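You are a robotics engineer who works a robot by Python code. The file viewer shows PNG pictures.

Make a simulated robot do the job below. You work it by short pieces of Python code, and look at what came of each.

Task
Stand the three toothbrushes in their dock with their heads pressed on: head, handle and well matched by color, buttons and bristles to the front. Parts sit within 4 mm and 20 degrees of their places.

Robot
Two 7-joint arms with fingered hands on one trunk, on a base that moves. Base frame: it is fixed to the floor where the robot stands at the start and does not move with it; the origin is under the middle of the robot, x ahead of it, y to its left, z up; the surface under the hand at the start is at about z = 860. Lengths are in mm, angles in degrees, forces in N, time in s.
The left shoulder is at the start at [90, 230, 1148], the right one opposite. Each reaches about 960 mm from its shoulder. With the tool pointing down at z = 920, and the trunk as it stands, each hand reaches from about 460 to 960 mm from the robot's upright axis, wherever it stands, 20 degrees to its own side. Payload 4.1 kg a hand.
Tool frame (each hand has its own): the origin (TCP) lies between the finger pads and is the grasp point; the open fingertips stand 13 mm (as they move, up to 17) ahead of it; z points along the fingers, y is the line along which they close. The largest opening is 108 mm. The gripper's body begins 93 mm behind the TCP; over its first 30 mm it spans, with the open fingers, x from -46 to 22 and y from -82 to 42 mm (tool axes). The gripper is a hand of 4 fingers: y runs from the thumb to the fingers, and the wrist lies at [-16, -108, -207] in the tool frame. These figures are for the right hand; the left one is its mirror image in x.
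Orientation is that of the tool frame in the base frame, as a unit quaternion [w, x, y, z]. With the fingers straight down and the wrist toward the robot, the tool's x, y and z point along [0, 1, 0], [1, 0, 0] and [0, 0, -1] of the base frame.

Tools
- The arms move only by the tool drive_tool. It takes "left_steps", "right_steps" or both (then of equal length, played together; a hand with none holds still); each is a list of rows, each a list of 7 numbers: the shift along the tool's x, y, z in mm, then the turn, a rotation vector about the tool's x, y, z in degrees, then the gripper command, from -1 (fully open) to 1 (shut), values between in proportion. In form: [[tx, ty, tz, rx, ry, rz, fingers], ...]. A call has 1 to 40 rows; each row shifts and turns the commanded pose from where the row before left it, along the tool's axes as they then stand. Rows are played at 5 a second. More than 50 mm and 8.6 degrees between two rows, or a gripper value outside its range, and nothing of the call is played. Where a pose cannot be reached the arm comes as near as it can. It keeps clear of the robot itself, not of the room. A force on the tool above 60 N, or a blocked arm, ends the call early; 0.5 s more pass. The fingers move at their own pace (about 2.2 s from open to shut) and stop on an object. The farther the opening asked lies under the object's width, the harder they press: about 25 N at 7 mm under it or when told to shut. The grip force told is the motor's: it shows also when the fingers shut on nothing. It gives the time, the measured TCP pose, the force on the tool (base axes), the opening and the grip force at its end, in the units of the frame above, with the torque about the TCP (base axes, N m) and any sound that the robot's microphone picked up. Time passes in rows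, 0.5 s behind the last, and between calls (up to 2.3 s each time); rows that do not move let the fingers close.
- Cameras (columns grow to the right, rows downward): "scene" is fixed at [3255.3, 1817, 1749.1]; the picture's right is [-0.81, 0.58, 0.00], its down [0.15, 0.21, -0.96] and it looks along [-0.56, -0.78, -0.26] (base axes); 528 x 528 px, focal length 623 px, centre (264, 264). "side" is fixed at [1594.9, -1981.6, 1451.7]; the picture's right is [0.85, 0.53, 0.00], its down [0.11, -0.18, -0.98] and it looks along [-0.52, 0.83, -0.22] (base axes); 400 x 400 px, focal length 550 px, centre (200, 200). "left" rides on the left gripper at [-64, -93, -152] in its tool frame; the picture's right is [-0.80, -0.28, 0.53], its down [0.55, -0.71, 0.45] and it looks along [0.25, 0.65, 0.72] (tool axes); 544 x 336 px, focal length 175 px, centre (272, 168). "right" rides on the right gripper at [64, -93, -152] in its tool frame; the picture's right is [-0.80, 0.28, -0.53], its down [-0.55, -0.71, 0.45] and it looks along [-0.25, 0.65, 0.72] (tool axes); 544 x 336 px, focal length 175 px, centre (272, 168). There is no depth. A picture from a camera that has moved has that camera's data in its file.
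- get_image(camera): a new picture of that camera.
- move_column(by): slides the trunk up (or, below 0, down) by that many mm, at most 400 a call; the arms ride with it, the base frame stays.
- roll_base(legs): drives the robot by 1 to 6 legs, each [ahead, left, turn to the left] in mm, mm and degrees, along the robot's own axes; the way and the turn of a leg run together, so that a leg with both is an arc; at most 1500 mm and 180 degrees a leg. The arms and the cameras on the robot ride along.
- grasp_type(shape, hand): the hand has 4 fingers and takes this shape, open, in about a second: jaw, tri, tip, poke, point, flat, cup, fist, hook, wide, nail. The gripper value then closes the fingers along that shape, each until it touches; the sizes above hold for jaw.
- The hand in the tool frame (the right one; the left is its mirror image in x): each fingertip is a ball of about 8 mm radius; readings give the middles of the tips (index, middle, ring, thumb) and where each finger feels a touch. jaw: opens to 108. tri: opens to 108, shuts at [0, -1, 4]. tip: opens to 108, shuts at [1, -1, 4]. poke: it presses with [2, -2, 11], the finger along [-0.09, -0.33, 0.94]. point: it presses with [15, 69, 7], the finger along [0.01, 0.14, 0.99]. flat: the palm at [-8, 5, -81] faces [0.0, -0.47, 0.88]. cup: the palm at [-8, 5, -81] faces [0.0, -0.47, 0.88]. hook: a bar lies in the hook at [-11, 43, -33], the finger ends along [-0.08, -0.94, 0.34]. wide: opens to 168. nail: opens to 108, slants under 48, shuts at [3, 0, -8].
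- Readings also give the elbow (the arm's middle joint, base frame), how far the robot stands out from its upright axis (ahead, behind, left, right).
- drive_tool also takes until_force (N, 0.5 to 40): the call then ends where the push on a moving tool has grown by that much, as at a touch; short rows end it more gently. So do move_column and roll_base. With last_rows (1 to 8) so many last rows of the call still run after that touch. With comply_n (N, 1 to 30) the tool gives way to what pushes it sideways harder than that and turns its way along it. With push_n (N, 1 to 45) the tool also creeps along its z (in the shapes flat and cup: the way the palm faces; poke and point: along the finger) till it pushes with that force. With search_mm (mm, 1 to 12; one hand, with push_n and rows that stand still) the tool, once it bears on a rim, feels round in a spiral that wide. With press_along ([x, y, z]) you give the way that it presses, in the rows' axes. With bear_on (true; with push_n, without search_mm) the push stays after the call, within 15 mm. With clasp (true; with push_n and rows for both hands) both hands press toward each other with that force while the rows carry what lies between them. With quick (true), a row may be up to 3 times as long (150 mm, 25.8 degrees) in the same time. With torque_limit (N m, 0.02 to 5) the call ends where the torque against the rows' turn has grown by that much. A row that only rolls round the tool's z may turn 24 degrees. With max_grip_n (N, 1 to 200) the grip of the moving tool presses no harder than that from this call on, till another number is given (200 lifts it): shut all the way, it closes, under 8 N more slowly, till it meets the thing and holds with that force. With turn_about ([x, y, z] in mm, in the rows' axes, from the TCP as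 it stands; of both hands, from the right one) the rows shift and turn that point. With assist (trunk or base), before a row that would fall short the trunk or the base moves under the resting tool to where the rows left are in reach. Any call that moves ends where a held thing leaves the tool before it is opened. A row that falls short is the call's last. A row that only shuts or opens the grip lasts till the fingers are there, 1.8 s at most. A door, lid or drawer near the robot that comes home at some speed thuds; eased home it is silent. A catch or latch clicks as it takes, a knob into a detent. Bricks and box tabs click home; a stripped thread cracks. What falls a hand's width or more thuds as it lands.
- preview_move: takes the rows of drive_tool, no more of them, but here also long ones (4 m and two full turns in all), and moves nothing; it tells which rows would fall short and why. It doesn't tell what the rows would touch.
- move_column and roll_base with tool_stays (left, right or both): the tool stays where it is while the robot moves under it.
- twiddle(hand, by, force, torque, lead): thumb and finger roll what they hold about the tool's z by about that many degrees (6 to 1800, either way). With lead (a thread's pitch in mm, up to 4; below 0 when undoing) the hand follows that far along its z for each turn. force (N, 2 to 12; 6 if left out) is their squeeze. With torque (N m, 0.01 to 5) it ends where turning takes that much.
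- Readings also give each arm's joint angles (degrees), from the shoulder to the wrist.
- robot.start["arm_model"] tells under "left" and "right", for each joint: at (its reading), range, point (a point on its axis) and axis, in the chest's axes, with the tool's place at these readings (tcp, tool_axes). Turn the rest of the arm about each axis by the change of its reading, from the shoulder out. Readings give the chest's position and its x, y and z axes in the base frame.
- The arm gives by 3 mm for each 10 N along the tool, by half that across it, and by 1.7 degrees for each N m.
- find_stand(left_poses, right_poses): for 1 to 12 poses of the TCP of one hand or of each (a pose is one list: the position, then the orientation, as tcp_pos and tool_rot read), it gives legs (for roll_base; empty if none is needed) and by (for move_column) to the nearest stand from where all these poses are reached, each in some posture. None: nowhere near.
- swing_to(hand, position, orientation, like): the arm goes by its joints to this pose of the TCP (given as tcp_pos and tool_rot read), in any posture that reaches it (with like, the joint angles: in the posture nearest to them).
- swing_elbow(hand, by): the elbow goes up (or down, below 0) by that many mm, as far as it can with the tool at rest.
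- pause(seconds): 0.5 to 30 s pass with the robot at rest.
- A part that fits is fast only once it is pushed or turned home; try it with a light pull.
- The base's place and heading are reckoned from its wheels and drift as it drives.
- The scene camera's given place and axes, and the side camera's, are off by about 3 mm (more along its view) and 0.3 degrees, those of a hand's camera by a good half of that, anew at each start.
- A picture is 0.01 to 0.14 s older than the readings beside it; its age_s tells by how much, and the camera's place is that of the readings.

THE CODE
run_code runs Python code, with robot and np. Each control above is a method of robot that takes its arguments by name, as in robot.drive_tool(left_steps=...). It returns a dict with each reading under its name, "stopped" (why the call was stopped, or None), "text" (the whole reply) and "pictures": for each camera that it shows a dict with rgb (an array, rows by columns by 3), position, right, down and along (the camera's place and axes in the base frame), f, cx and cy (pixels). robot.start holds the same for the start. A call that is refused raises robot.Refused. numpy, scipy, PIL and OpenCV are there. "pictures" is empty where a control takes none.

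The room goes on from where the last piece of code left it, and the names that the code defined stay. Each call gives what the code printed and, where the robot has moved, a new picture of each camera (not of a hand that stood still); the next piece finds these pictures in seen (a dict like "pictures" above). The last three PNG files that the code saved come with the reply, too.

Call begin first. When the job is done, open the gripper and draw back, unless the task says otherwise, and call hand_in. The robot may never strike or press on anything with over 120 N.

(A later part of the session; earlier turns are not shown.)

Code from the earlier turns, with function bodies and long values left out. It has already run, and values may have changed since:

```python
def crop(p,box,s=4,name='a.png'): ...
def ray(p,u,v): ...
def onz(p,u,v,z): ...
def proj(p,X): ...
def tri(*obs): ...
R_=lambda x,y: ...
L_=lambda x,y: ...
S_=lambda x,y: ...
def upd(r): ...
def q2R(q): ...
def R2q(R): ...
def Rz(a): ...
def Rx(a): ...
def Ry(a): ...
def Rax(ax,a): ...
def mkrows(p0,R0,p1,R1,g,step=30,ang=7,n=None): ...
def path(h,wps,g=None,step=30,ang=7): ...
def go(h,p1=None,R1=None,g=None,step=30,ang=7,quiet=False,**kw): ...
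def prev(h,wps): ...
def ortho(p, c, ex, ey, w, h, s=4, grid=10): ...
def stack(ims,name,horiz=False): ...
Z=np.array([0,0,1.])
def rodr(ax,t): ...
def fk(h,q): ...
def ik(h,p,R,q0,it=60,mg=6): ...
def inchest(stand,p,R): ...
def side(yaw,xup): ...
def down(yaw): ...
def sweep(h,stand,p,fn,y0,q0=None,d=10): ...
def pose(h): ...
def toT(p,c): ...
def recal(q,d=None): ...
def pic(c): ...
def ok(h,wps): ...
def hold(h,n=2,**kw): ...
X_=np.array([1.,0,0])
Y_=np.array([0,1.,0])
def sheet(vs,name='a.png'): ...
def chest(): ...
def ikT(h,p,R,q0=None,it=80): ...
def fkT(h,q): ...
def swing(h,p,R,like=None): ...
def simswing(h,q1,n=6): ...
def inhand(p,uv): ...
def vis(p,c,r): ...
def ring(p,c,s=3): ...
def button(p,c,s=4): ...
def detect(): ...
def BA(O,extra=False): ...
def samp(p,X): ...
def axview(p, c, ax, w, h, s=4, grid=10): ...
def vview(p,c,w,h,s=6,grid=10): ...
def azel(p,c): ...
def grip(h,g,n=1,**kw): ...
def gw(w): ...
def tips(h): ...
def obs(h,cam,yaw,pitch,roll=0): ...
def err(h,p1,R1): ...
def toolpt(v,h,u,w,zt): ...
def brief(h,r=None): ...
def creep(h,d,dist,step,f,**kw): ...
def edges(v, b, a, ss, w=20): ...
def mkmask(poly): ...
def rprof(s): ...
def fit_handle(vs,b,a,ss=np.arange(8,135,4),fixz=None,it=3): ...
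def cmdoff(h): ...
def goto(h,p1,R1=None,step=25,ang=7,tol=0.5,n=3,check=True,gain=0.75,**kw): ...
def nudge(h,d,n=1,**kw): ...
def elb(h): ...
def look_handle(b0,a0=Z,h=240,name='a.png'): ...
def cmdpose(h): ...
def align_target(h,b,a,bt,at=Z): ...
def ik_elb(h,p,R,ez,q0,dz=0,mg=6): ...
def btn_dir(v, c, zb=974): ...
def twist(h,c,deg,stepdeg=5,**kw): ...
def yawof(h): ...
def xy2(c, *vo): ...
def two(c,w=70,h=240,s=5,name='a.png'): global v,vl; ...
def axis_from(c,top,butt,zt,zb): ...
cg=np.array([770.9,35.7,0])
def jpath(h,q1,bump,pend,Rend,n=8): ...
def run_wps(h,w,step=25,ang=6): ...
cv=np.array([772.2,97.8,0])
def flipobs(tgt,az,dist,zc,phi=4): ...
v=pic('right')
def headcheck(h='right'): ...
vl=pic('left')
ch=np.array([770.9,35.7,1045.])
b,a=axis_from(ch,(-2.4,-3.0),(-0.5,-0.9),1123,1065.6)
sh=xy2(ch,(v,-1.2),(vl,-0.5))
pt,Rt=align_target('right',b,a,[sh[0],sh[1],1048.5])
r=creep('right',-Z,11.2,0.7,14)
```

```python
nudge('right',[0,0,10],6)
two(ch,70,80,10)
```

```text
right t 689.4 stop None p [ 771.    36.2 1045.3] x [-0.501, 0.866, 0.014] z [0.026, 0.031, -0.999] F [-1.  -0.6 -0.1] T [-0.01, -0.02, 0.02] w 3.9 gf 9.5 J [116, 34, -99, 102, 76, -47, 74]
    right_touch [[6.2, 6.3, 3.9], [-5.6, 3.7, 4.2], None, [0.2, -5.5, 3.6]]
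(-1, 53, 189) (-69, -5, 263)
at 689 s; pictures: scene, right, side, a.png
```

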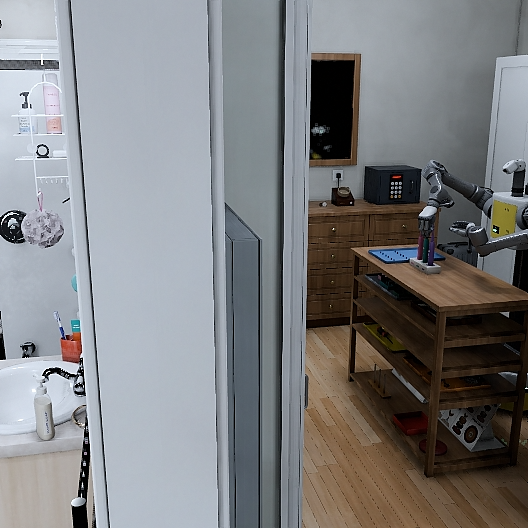

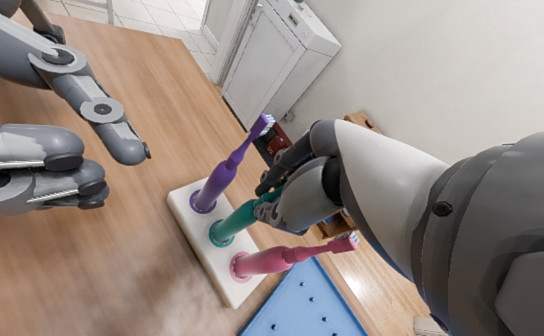

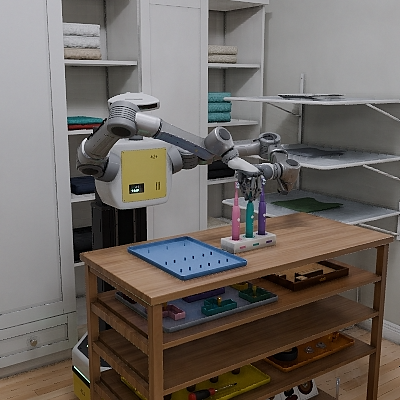

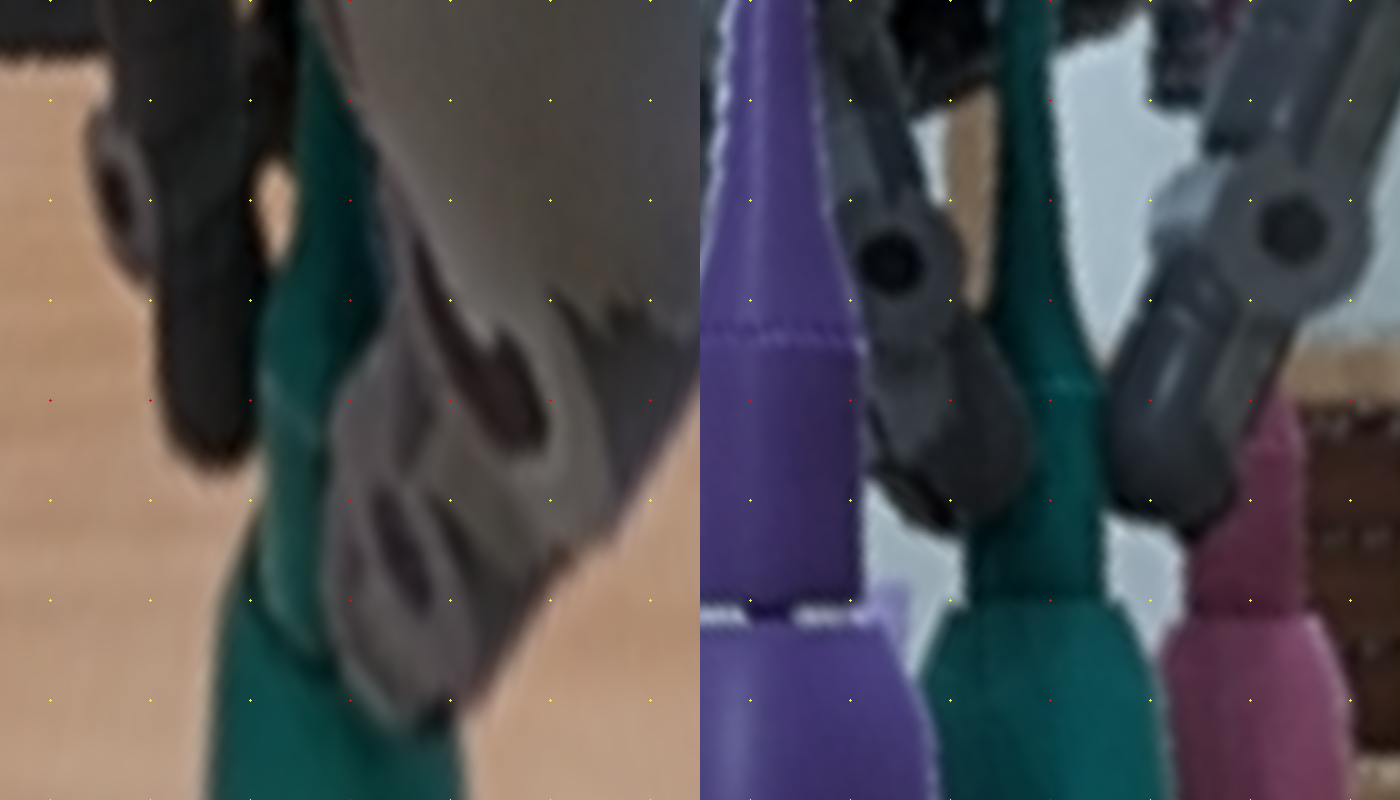

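```python
nudge('right',[0,0,3.5],3)
two(ch,70,80,10)
```

```text
right t 690.8 stop None p [ 769.9   35.4 1048.3] x [-0.501, 0.866, 0.014] z [0.026, 0.031, -0.999] F [-0.7 -0.4 -0.9] T [0.01, -0.02, -0.03] w 4.5 gf 9.8 J [116, 34, -99, 102, 76, -47, 74]
    right_touch [[6.0, 5.5, 4.1], [-5.6, 4.2, 3.6], None, [0.3, -6.0, 2.7]]
(-1, 53, 192) (-69, -5, 263)
at 691 s; pictures: scene, right, side, a.png
```

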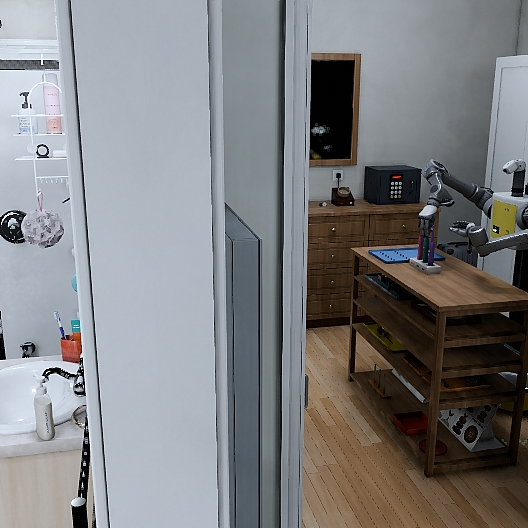

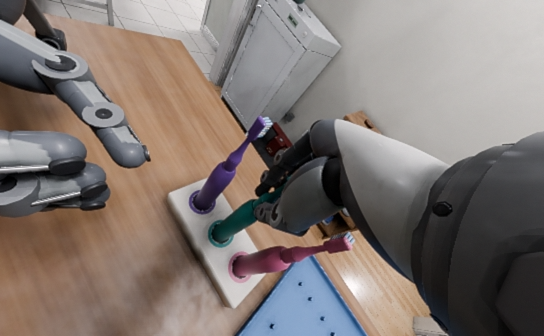

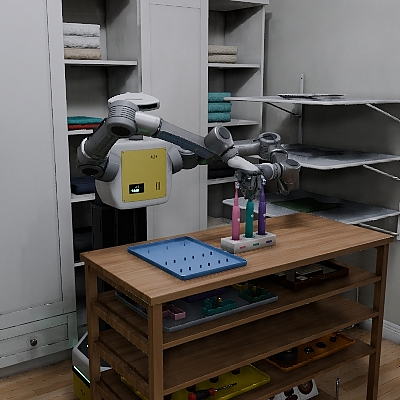

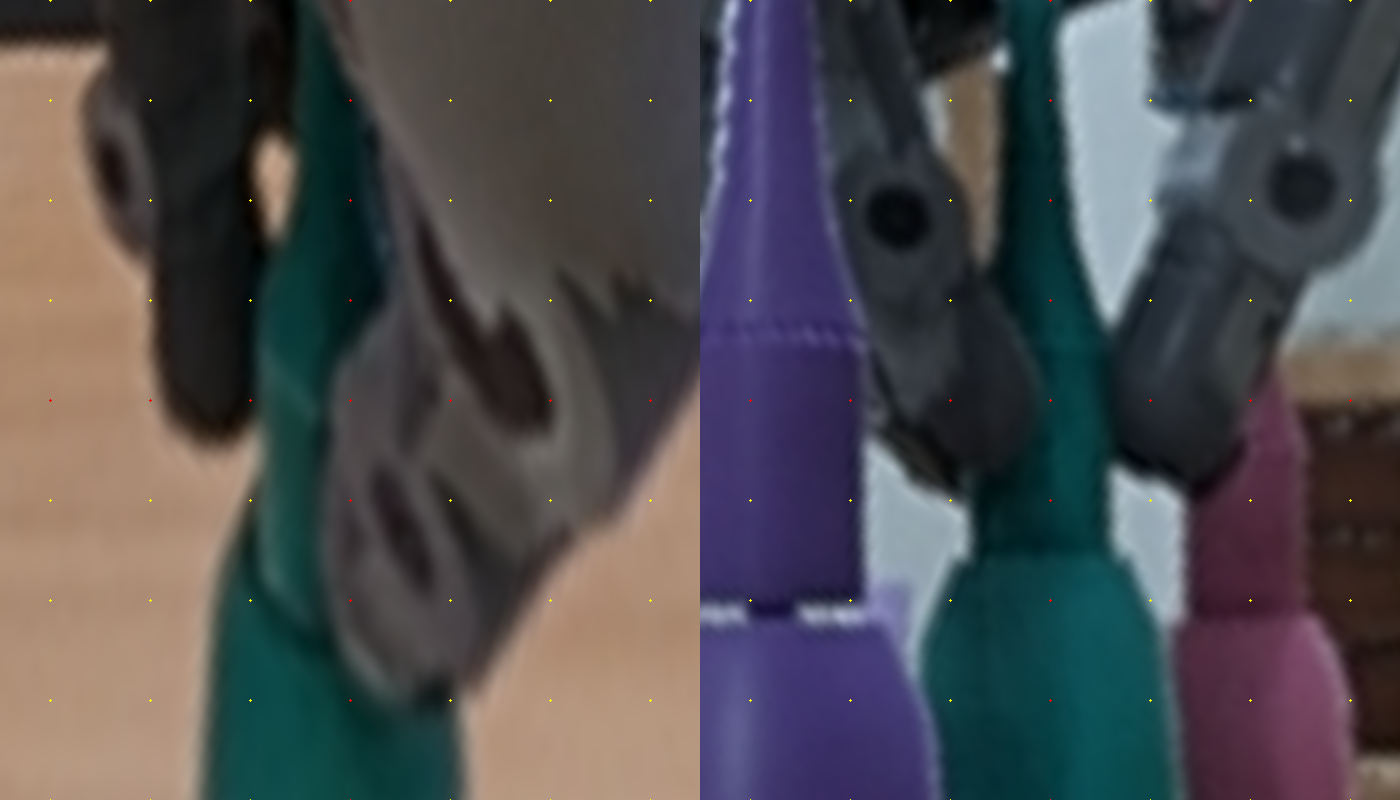

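```python
creep('right',-Z,11,0.7,2.5)
r=grip('right',gw(36),3);brief('right',r)
p,R=pose('right')
goto('right',p+[0,0,115],step=6,n=0,until_force=4)
two([770.9,35.7,1050],110,140,6)
```

```text
right t 693.8 stop stopped in row 13 (right hand): the force on the tool changed by as much as was asked; the commanded pose now lies on the row's line, as far along as the tool got p [ 770.9   35.3 1041.3] x [-0.501, 0.866, 0.014] z [0.026, 0.031, -0.999] F [-0.1 -0.1  0.7] T [0.03, -0.01, 0.02] w 4.4 gf 11.6 J [116, 34, -99, 102, 75, -47, 74]
    right_touch [[6.3, 5.9, 3.7], [-5.0, 4.5, 5.0], None, [0.4, -6.5, 3.6]]
    stopped in row 13 (right hand) the force on the tool changed by as much as was asked; the commanded pose now lies on the row's line, as far along as the tool got
right t 695.7 stop None p [ 771.    35.3 1041.2] x [-0.501, 0.866, 0.014] z [0.026, 0.031, -0.999] F [ 0.  -0.1  0.4] T [0.01, 0.01, 0.02] w 35.1 gf 0.1 J [116, 34, -99, 102, 75, -47, 74]
right t 700.8 stop None p [ 771.9   35.8 1157.1] x [-0.501, 0.866, 0.014] z [0.026, 0.031, -0.999] F [-0.2  0.  -0.1] T [0.01, 0.0, 0.02] w 35.1 gf 0.2 J [122, 36, -92, 94, 92, -55, 60]
(-2, 66, 281) (-69, -6, 264)
at 701 s; pictures: scene, right, side, a.png
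```

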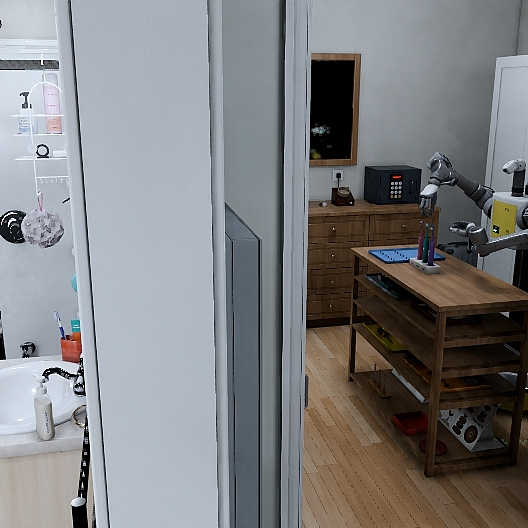

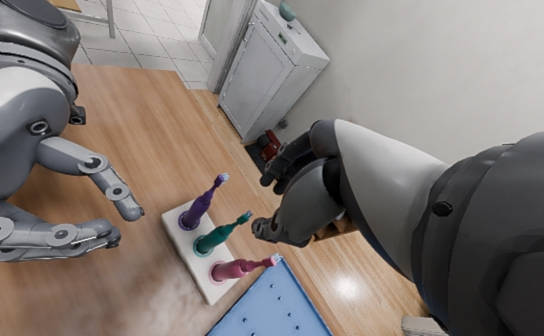

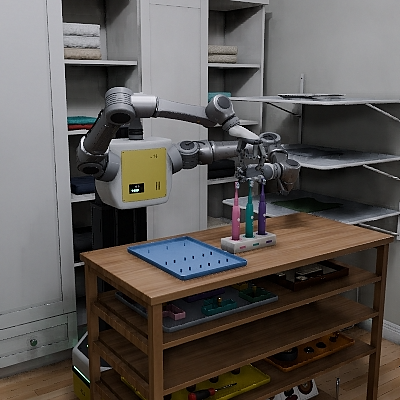

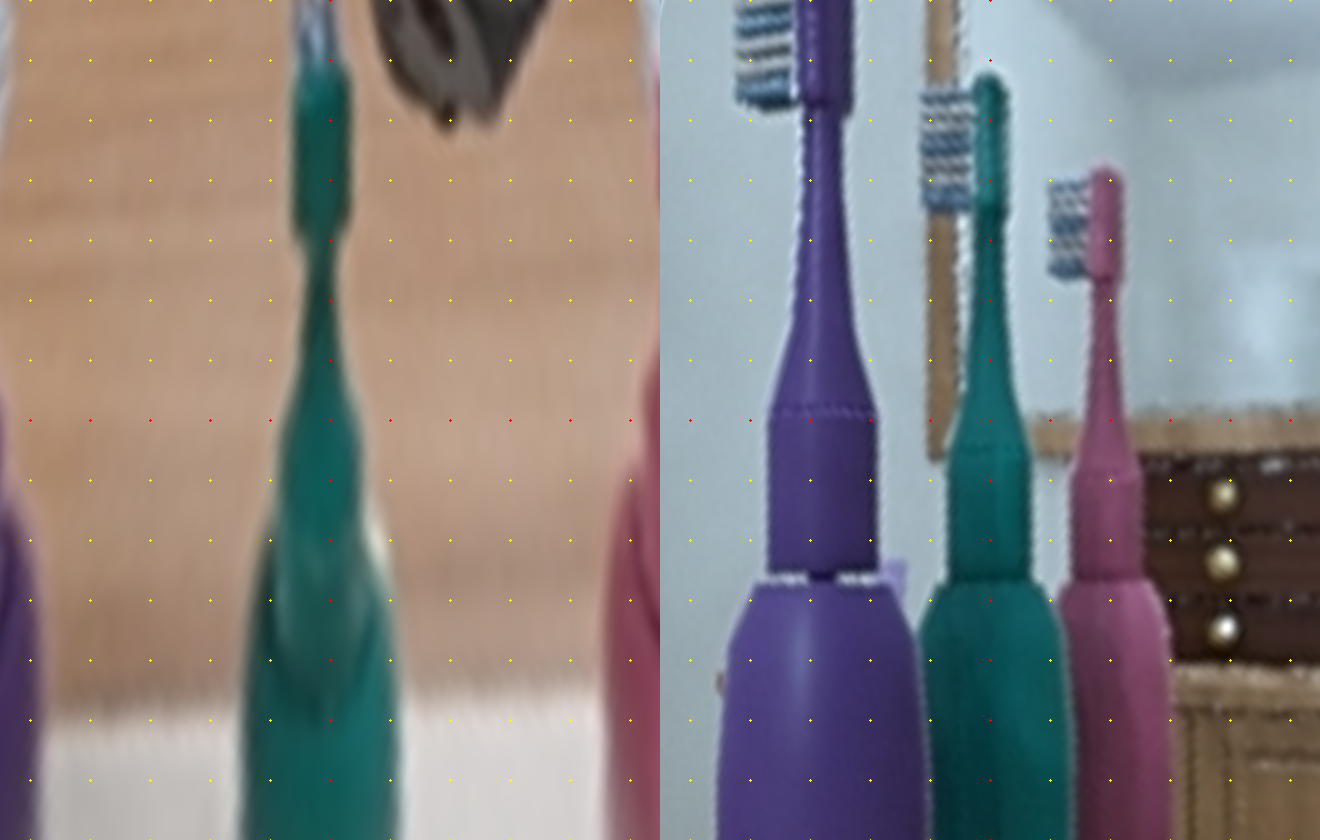

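```python
pl,Rl=flipobs(cv,-72,255,1024,6);print(pl)
goto('left',pl,Rl,step=15,n=0,until_force=8)
ch=np.array([771.8,97.8,1045.])
Rh=down(30)
goto('right',np.array([771.8,98.3,1160])-0.8*Rh[:,1],Rh,step=12,n=2)
grip('right',gw(41),2)
two(ch+[0,0,50],110,170,6)
```

```text
[ 670.3  163.6 1088. ]
left t 703.7 stop None p [ 669.7  162.4 1087.4] x [-0.004, 0.0, 1.0] z [0.406, -0.914, 0.002] F [ 0.6 -0.4 -0.1] T [-0.01, -0.02, 0.01] w 8.7 gf 0.0 J [63, 86, -80, 97, 9, 80, -22]
right t 706.5 stop None p [ 771.2   97.8 1159.7] x [-0.495, 0.869, -0.006] z [0.005, -0.004, -1.0] F [-0.8 -0.2 -0.3] T [-0.03, -0.0, 0.01] w 35.1 gf 0.1 J [124, 26, -90, 82, 96, -59, 58]
(-4, 63, 244) (-72, -16, 264)
at 707 s; pictures: scene, right, left, side, a.png
```

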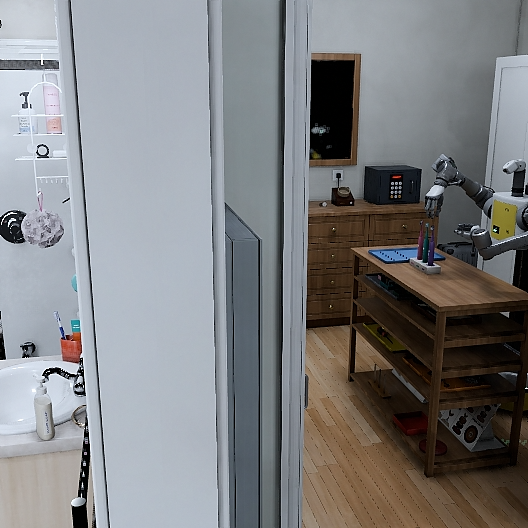

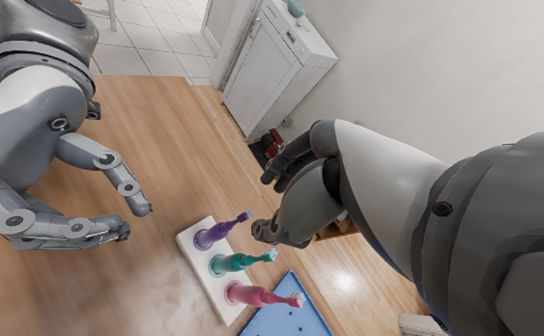

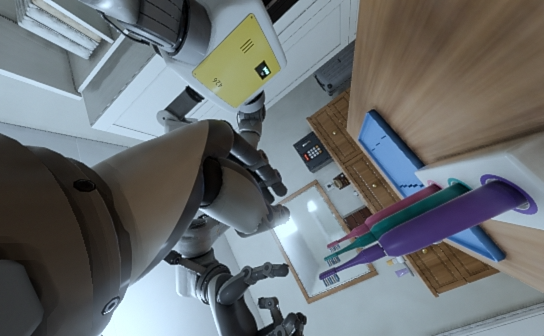

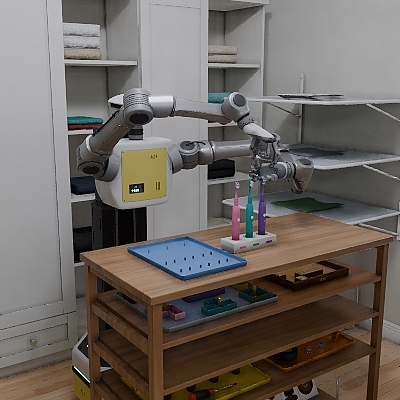

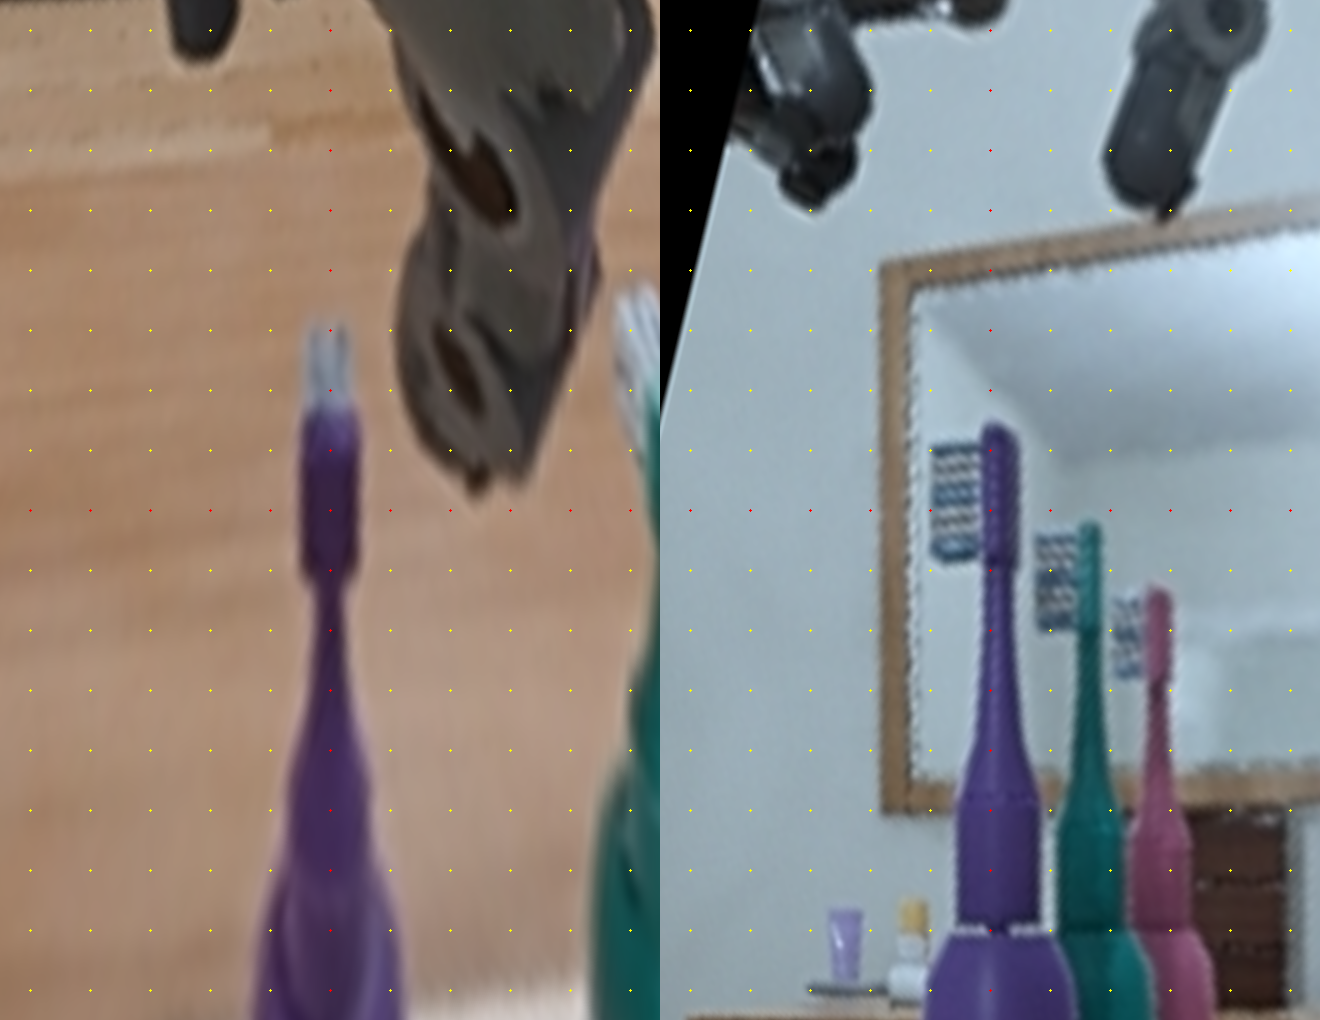

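```python
goto('right',[769.7,96.9,1090],Rh,step=7,n=1,until_force=3)
goto('right',[769.7,96.9,1045],Rh,step=5,n=2,until_force=3)
two(ch,80,90,9)
```

```text
right t 711.4 stop None p [ 768.6   98.3 1089.4] x [-0.499, 0.866, -0.0] z [0.003, 0.001, -1.0] F [-0.   1.1  0.2] T [-0.04, 0.0, 0.04] w 39.6 gf 0.1 J [121, 25, -95, 89, 88, -53, 66]
right t 715.1 stop None p [ 769.    97.5 1044.6] x [-0.504, 0.864, 0.002] z [-0.007, -0.002, -1.0] F [ 0.5 -0.4  0.6] T [0.01, 0.0, -0.01] w 39.6 gf 0.0 J [118, 24, -97, 91, 83, -50, 70]
(-4, 54, 191) (-72, -5, 255)
at 715 s; pictures: scene, right, side, a.png
```

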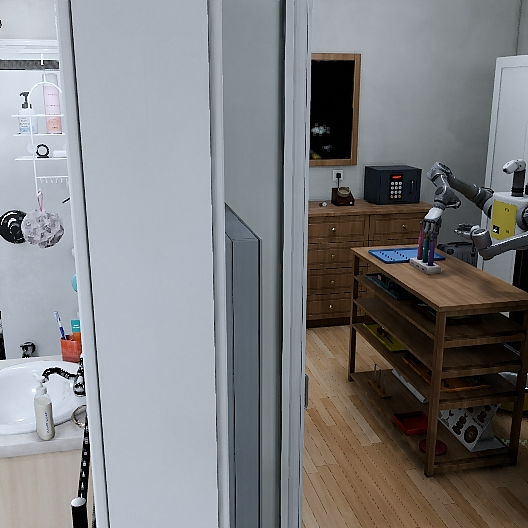

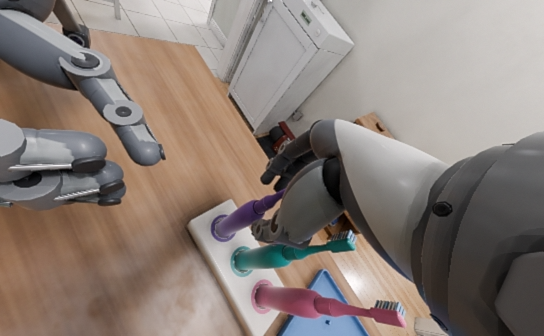

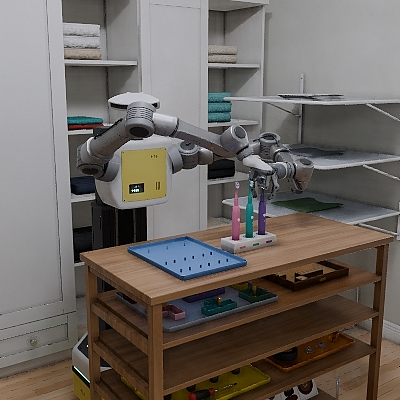

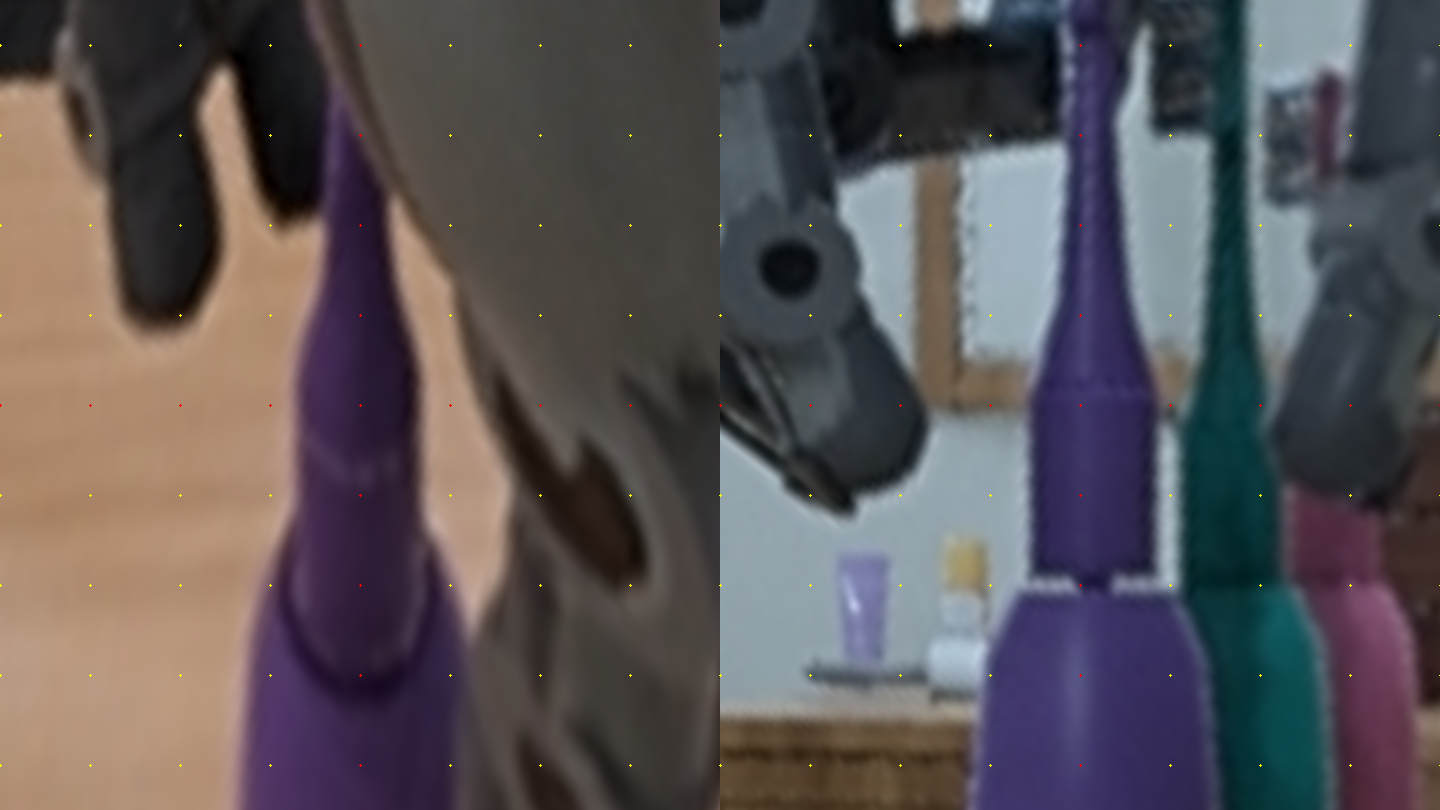

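```python
grip('right',gw(17),2,max_grip_n=6)
r=grip('right',1.0,4,max_grip_n=6);brief('right',r)
r=grip('right',1.0,3,max_grip_n=14);brief('right',r)
r=creep('right',-Z,9.1,0.7,13)
two(ch,80,90,9)
```

```text
right t 718.6 stop None p [ 769.    97.5 1044.6] x [-0.504, 0.864, 0.002] z [-0.007, -0.002, -1.0] F [ 0.3 -0.1  0.1] T [0.01, -0.01, 0.01] w 7.6 gf 4.5 J [118, 24, -98, 91, 83, -50, 70]
    right_touch [[5.2, 4.9, 3.3], [-4.8, 7.1, 3.5], None, [-0.7, -6.4, 2.0]]
right t 719.7 stop None p [ 769.    97.5 1044.4] x [-0.504, 0.864, 0.002] z [-0.007, -0.002, -1.0] F [ 0.1 -0.  -0.2] T [-0.0, -0.02, -0.01] w 6.3 gf 13.2 J [118, 24, -98, 91, 83, -50, 70]
    right_touch [[5.0, 5.1, 4.0], [-4.7, 8.6, 3.6], None, [0.5, -6.1, 2.8]]
right t 723.4 stop stopped in row 13 (right hand): the force on the tool changed by as much as was asked; the commanded pose now lies on the row's line, as far along as the tool got p [ 770.5   98.8 1042.8] x [-0.504, 0.864, 0.002] z [0.004, 0.005, -1.0] F [-0.7 -0.2  2.9] T [0.02, -0.03, -0.04] w 6.5 gf 14.0 J [117, 24, -97, 91, 82, -50, 71]
    right_touch [[4.3, 5.9, 4.5], [-6.7, 7.8, 3.1], None, [-0.9, -5.0, 1.2]]
    stopped in row 13 (right hand) the force on the tool changed by as much as was asked; the commanded pose now lies on the row's line, as far along as the tool got
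(-4, 53, 189) (-72, -5, 255)
at 723 s; pictures: scene, right, side, a.png
```

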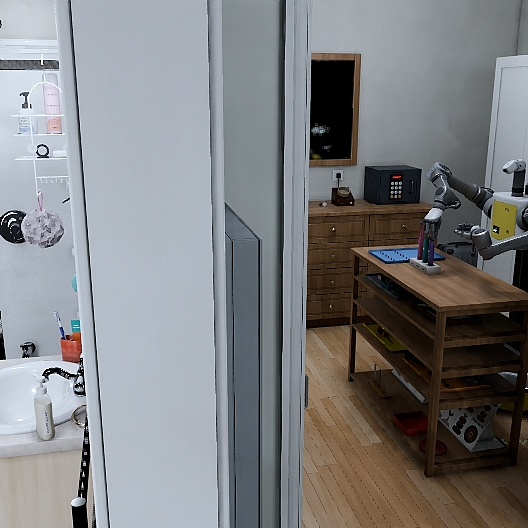

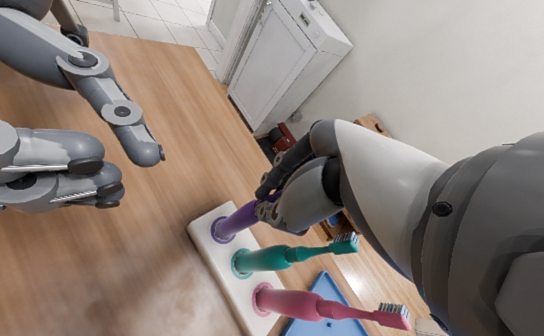

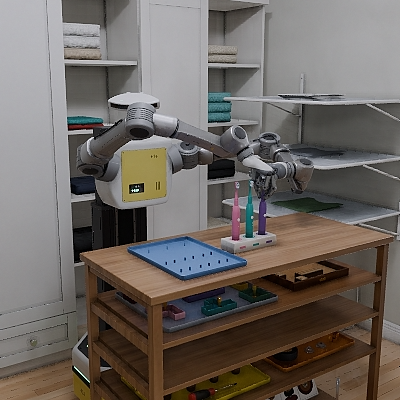

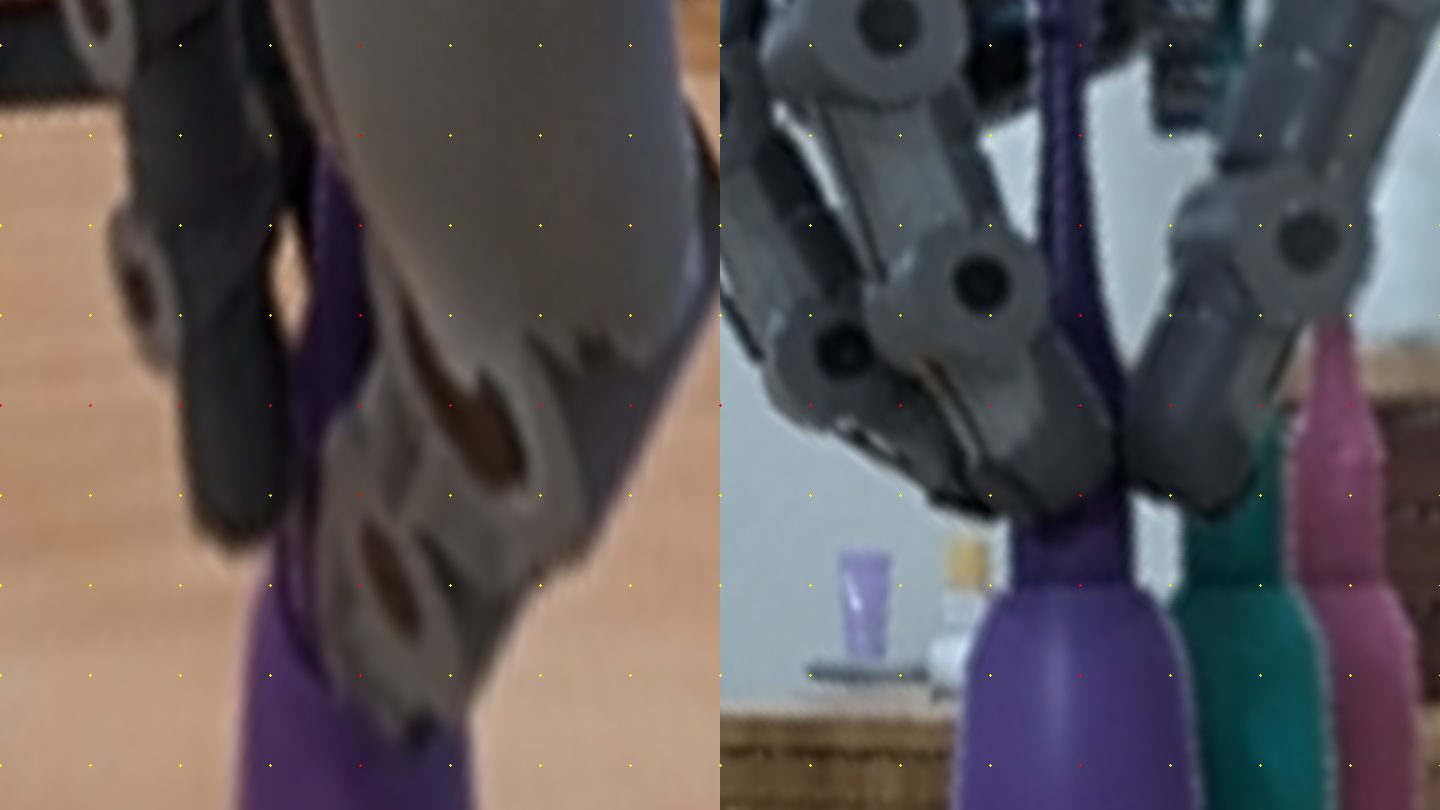

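```python
print([l for l in r['text'].split('\n') if 'heard' in l or 'sound' in l]); tips('right')
nudge('right',[0,0,7],6)
two(ch,80,90,9)
```

```text
[]
tri g 1.0 w 6.5 gf 14.0 [[9.1, 6.5, 4.2], [-9.8, 10.7, 3.1], [-26.7, -4.4, -70.4], [0.4, -10.2, 3.6]]
right t 725.2 stop None p [ 769.7   97.  1047.3] x [-0.504, 0.864, 0.003] z [0.001, 0.004, -1.0] F [ 0.6  0.2 -0.2] T [0.02, -0.02, 0.01] w 6.4 gf 14.1 J [118, 25, -97, 92, 82, -50, 70]
    right_touch [[4.6, 6.0, 4.0], [-6.9, 8.3, 3.1], None, [-0.4, -4.9, 1.7]]
(-2, 54, 194) (-72, -5, 255)
at 725 s; pictures: scene, right, side, a.png
```

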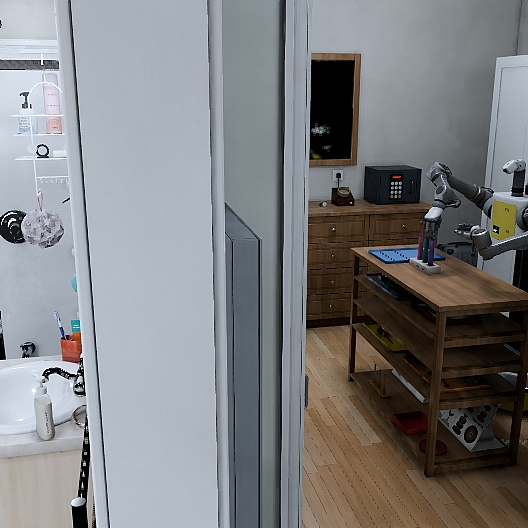

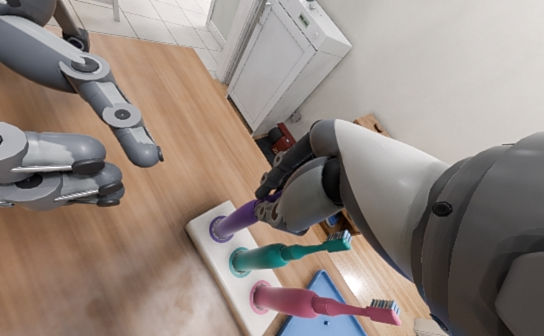

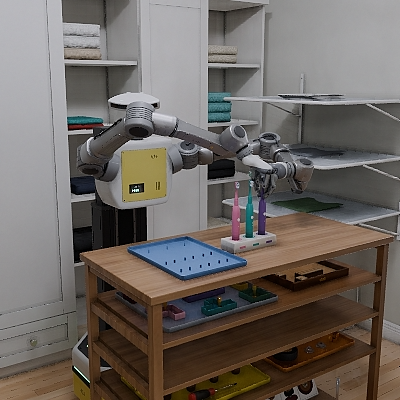

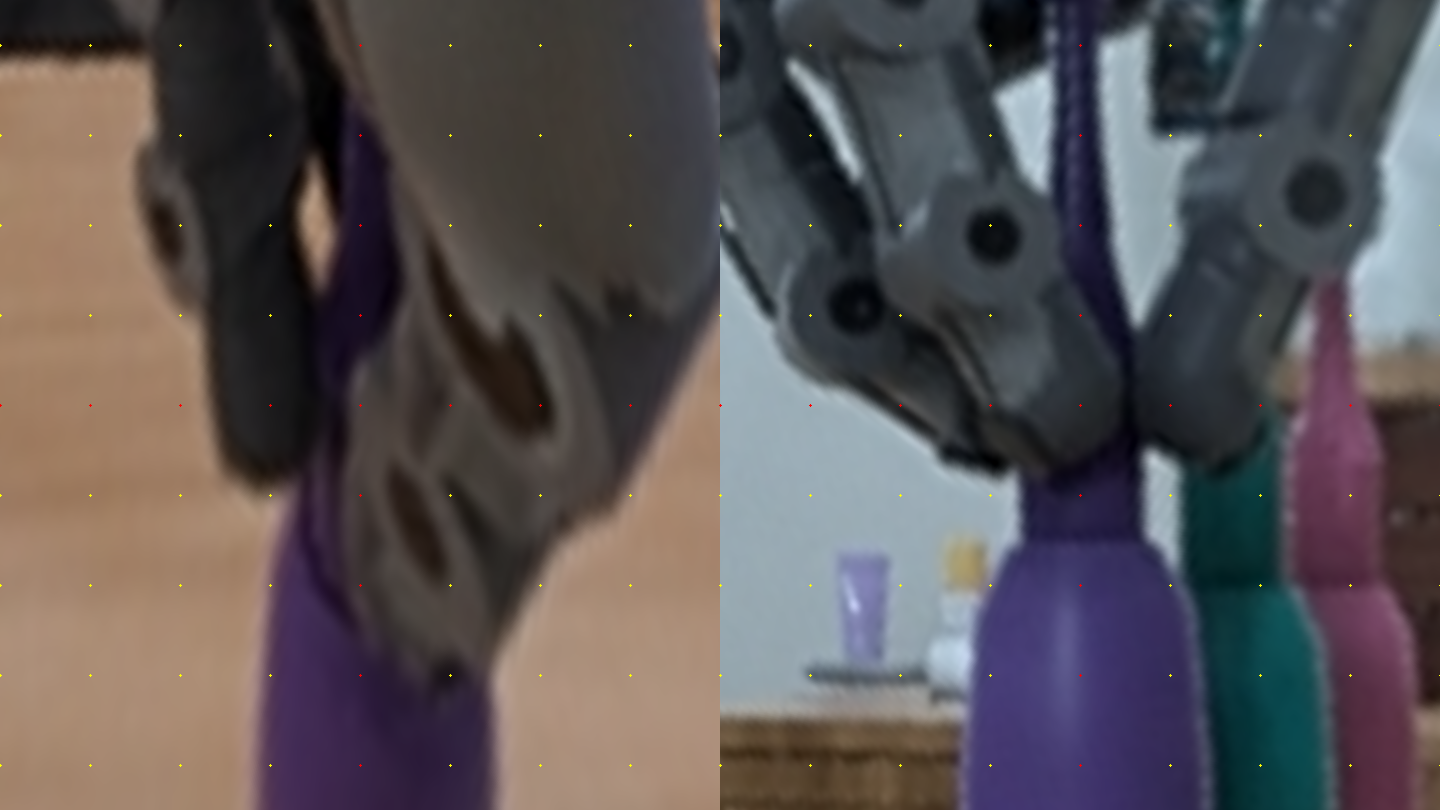

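```python
creep('right',-Z,10,0.7,2.5)
r=grip('right',gw(38),3);brief('right',r)
p,R=pose('right')
goto('right',p+[0,0,118],step=6,n=0,until_force=4)
two(ch+[0,0,20],110,130,7)
ortho(v,np.array([775,36,1100.]),-Y_,X_,200,70,7,10).save('b.png')
```

```text
right t 727.8 stop stopped in row 10 (right hand): the force on the tool changed by as much as was asked; the commanded pose now lies on the row's line, as far along as the tool got p [ 770.4   98.  1043.1] x [-0.504, 0.864, 0.003] z [0.001, 0.004, -1.0] F [ 0.5 -0.2  0.1] T [0.02, -0.07, 0.0] w 6.9 gf 13.8 J [117, 25, -97, 92, 82, -50, 71]
    right_touch [[4.2, 4.7, 3.9], [-5.8, 6.6, 4.1], None, [-0.3, -5.5, 1.4]]
    stopped in row 10 (right hand) the force on the tool changed by as much as was asked; the commanded pose now lies on the row's line, as far along as the tool got
right t 729.9 stop None p [ 770.4   97.9 1042.9] x [-0.504, 0.864, 0.003] z [0.001, 0.004, -1.0] F [-0.  -0.1  0.3] T [0.01, -0.02, -0.01] w 38.4 gf 0.0 J [117, 25, -97, 92, 82, -50, 71]
right t 734.9 stop None p [ 772.7   99.9 1159.2] x [-0.504, 0.864, 0.003] z [0.001, 0.004, -1.0] F [ 1.4  0.7 -0.2] T [0.01, -0.02, 0.0] w 38.4 gf 0.0 J [123, 26, -89, 82, 95, -59, 57]
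(-4, 66, 272) (-72, -9, 257)
at 735 s; pictures: scene, right, side, a.png, b.png
```

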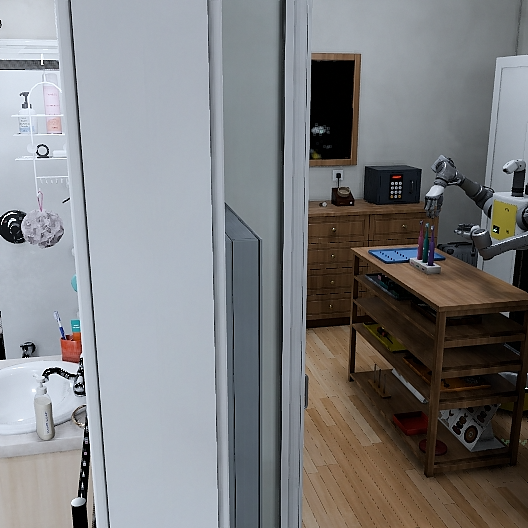

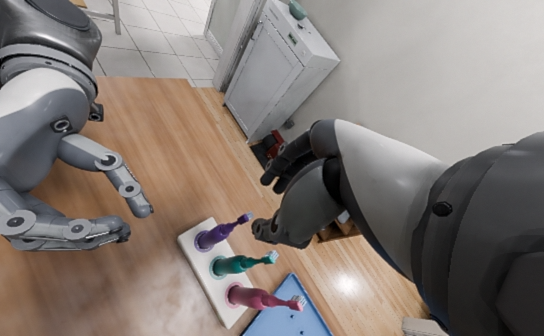

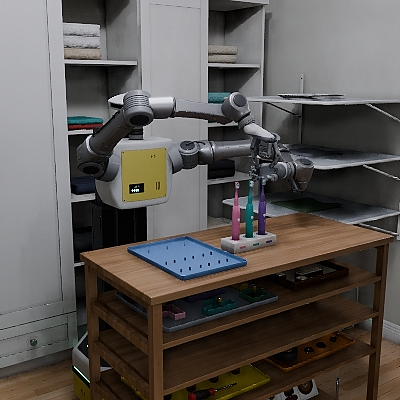

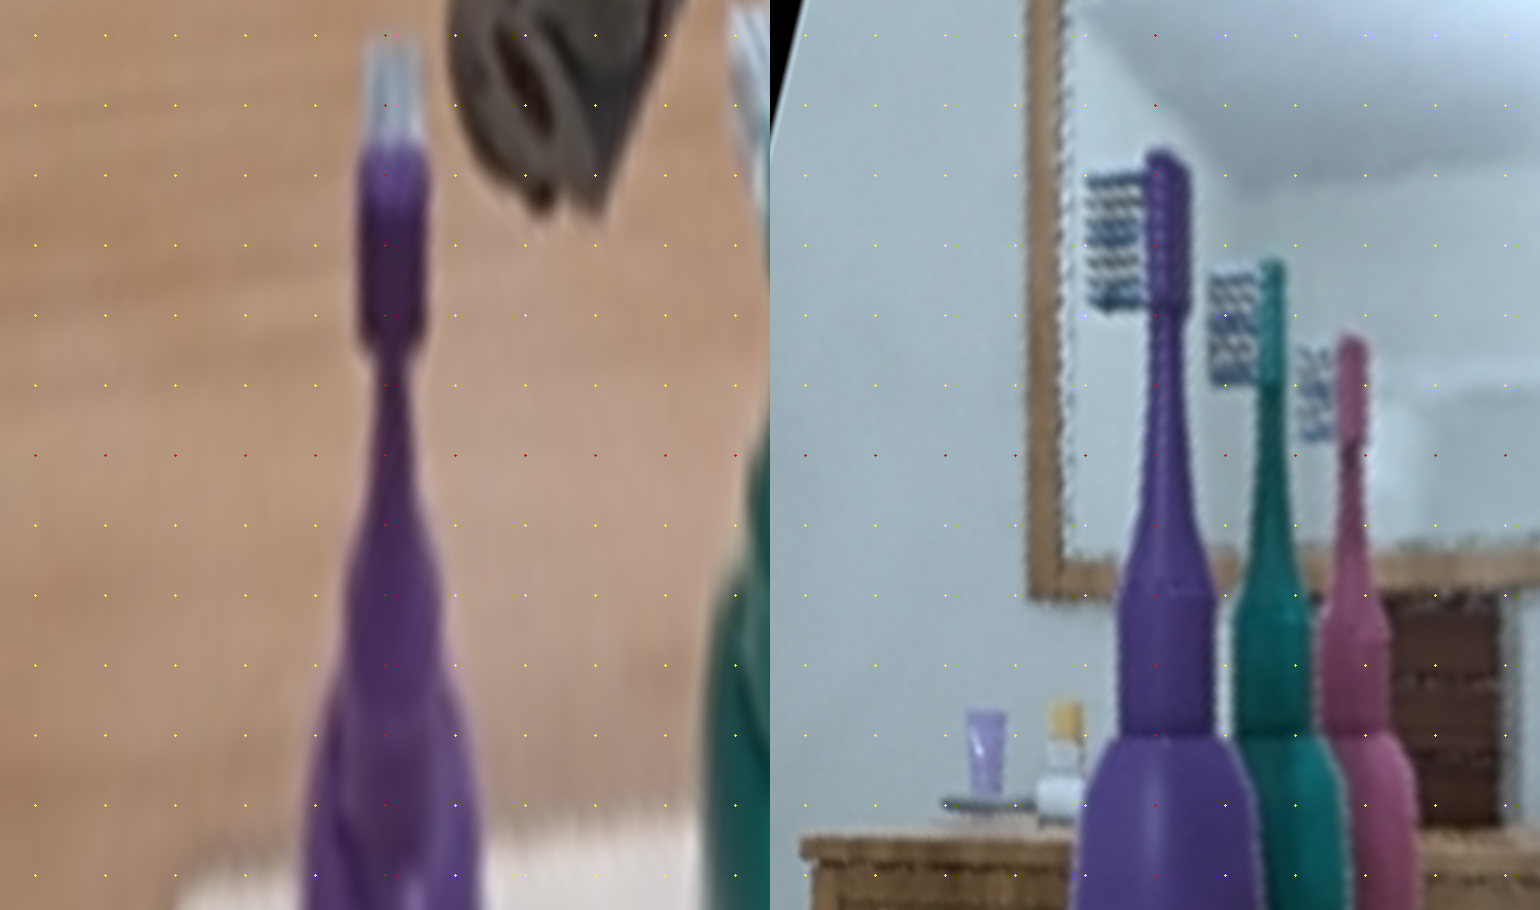

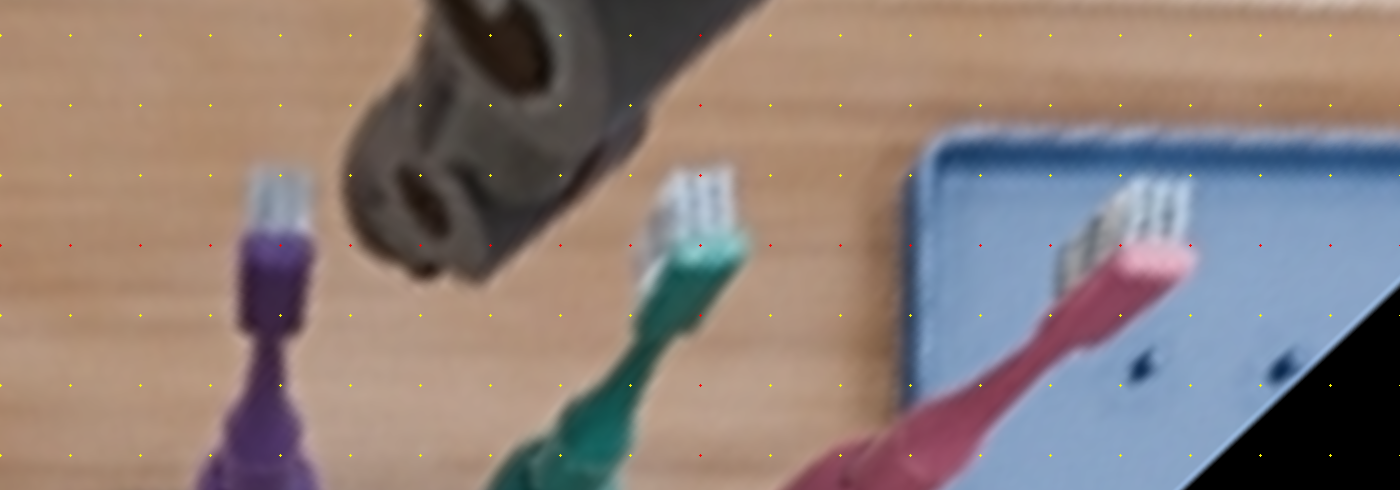

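```python
goto('right',[720,0,1200],down(30),n=0)
goto('right',[620,-200,1150],down(30),n=0)
for az,d in ((-95,330),(-100,330),(-105,340),(-110,340),(-115,340)):
    pl,Rl=flipobs(cg,az,d,1000,12);print(az,pl)
    print(ok('left',[(np.array([680,230,1085.]),pose('left')[1]),(pl,Rl)]))
s=pic('side');vview(s,[771,36,985],260,300,4,0).save('a.png')
```

```text
right t 736.6 stop None p [ 724.     0.8 1199.2] x [-0.496, 0.869, 0.002] z [-0.007, -0.002, -1.0] F [-0.7 -0.1 -0.7] T [-0.01, 0.01, 0.02] w 38.4 gf 0.1 J [126, 42, -88, 101, 97, -61, 60]
right t 739.2 stop None p [ 621.7 -197.9 1147.6] x [-0.503, 0.864, 0.003] z [-0.001, 0.003, -1.0] F [ 0.2  0.1 -0.4] T [-0.02, 0.01, -0.03] w 38.4 gf 0.0 J [123, 77, -90, 137, 93, -58, 61]
-95 [ 725.9  202.2 1064. ]
True
-100 [ 740.6  205.5 1064. ]
left hand would fall short: row 5 (row 5: joint 6 at its end (1 is at the shoulder); short by 19.0 mm and 6.0 degrees; no clear posture reaches the last pose from here; it does with the base 100.0 mm ahead and 0.0 to the left; it does with the tool turned by [0.0, 0.0, 15.0] degrees about the base axes; with assist the robot looks for a place from which the rows are in reach)
left fingertips at the last pose, as now bent (base frame): [[749.0, -87.0, 1056.0], [751.0, -86.0, 1074.0], [751.0, -82.0, 1092.0], [774.0, -94.0, 1064.0]]
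False
-105 [ 758.1  217.2 1064. ]
left hand would fall short: row 5, 6 (row 5: joint 6 at its end (1 is at the shoulder); short by 16.0 mm and 5.0 degrees; no clear posture reaches the last pose from here; it does with the base 71.0 mm ahead and 71.0 to the left; it does with the tool turned by [0.0, 0.0, 30.0] degrees about the base axes; with assist the robot looks for a place from which the rows are in reach)
left fingertips at the last pose, as now bent (base frame): [[770.0, -82.0, 1056.0], [771.0, -81.0, 1074.0], [772.0, -77.0, 1092.0], [794.0, -91.0, 1064.0]]
False
-110 [ 773.9  217.6 1064. ]
left hand would fall short: row 5, 6 (row 5: joint 6 at its end (1 is at the shoulder); short by 26.0 mm and 8.0 degrees; no clear posture reaches the last pose from here; it does with the base 141.0 mm ahead and 141.0 to the left; it does with the tool turned by [0.0, 0.0, 30.0] degrees about the base axes; with assist the robot looks for a place from which the rows are in reach)
left fingertips at the last pose, as now bent (base frame): [[785.0, -86.0, 1056.0], [786.0, -86.0, 1074.0], [787.0, -82.0, 1092.0], [808.0, -97.0, 1064.0]]
False
-115 [ 789.8  216.7 1064. ]
left hand would fall short: row 5, 6, 7 (row 5: joint 6 at its end (1 is at the shoulder); short by 23.0 mm and 7.0 degrees; no clear posture reaches the last pose from here; it does with the base 141.0 mm ahead and 141.0 to the left; with assist the robot looks for a place from which the rows are in reach)
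left fingertips at the last pose, as now bent (base frame): [[800.0, -92.0, 1056.0], [801.0, -91.0, 1074.0], [802.0, -88.0, 1092.0], [822.0, -105.0, 1064.0]]
False
at 739 s; pictures: scene, right, side, a.png
```

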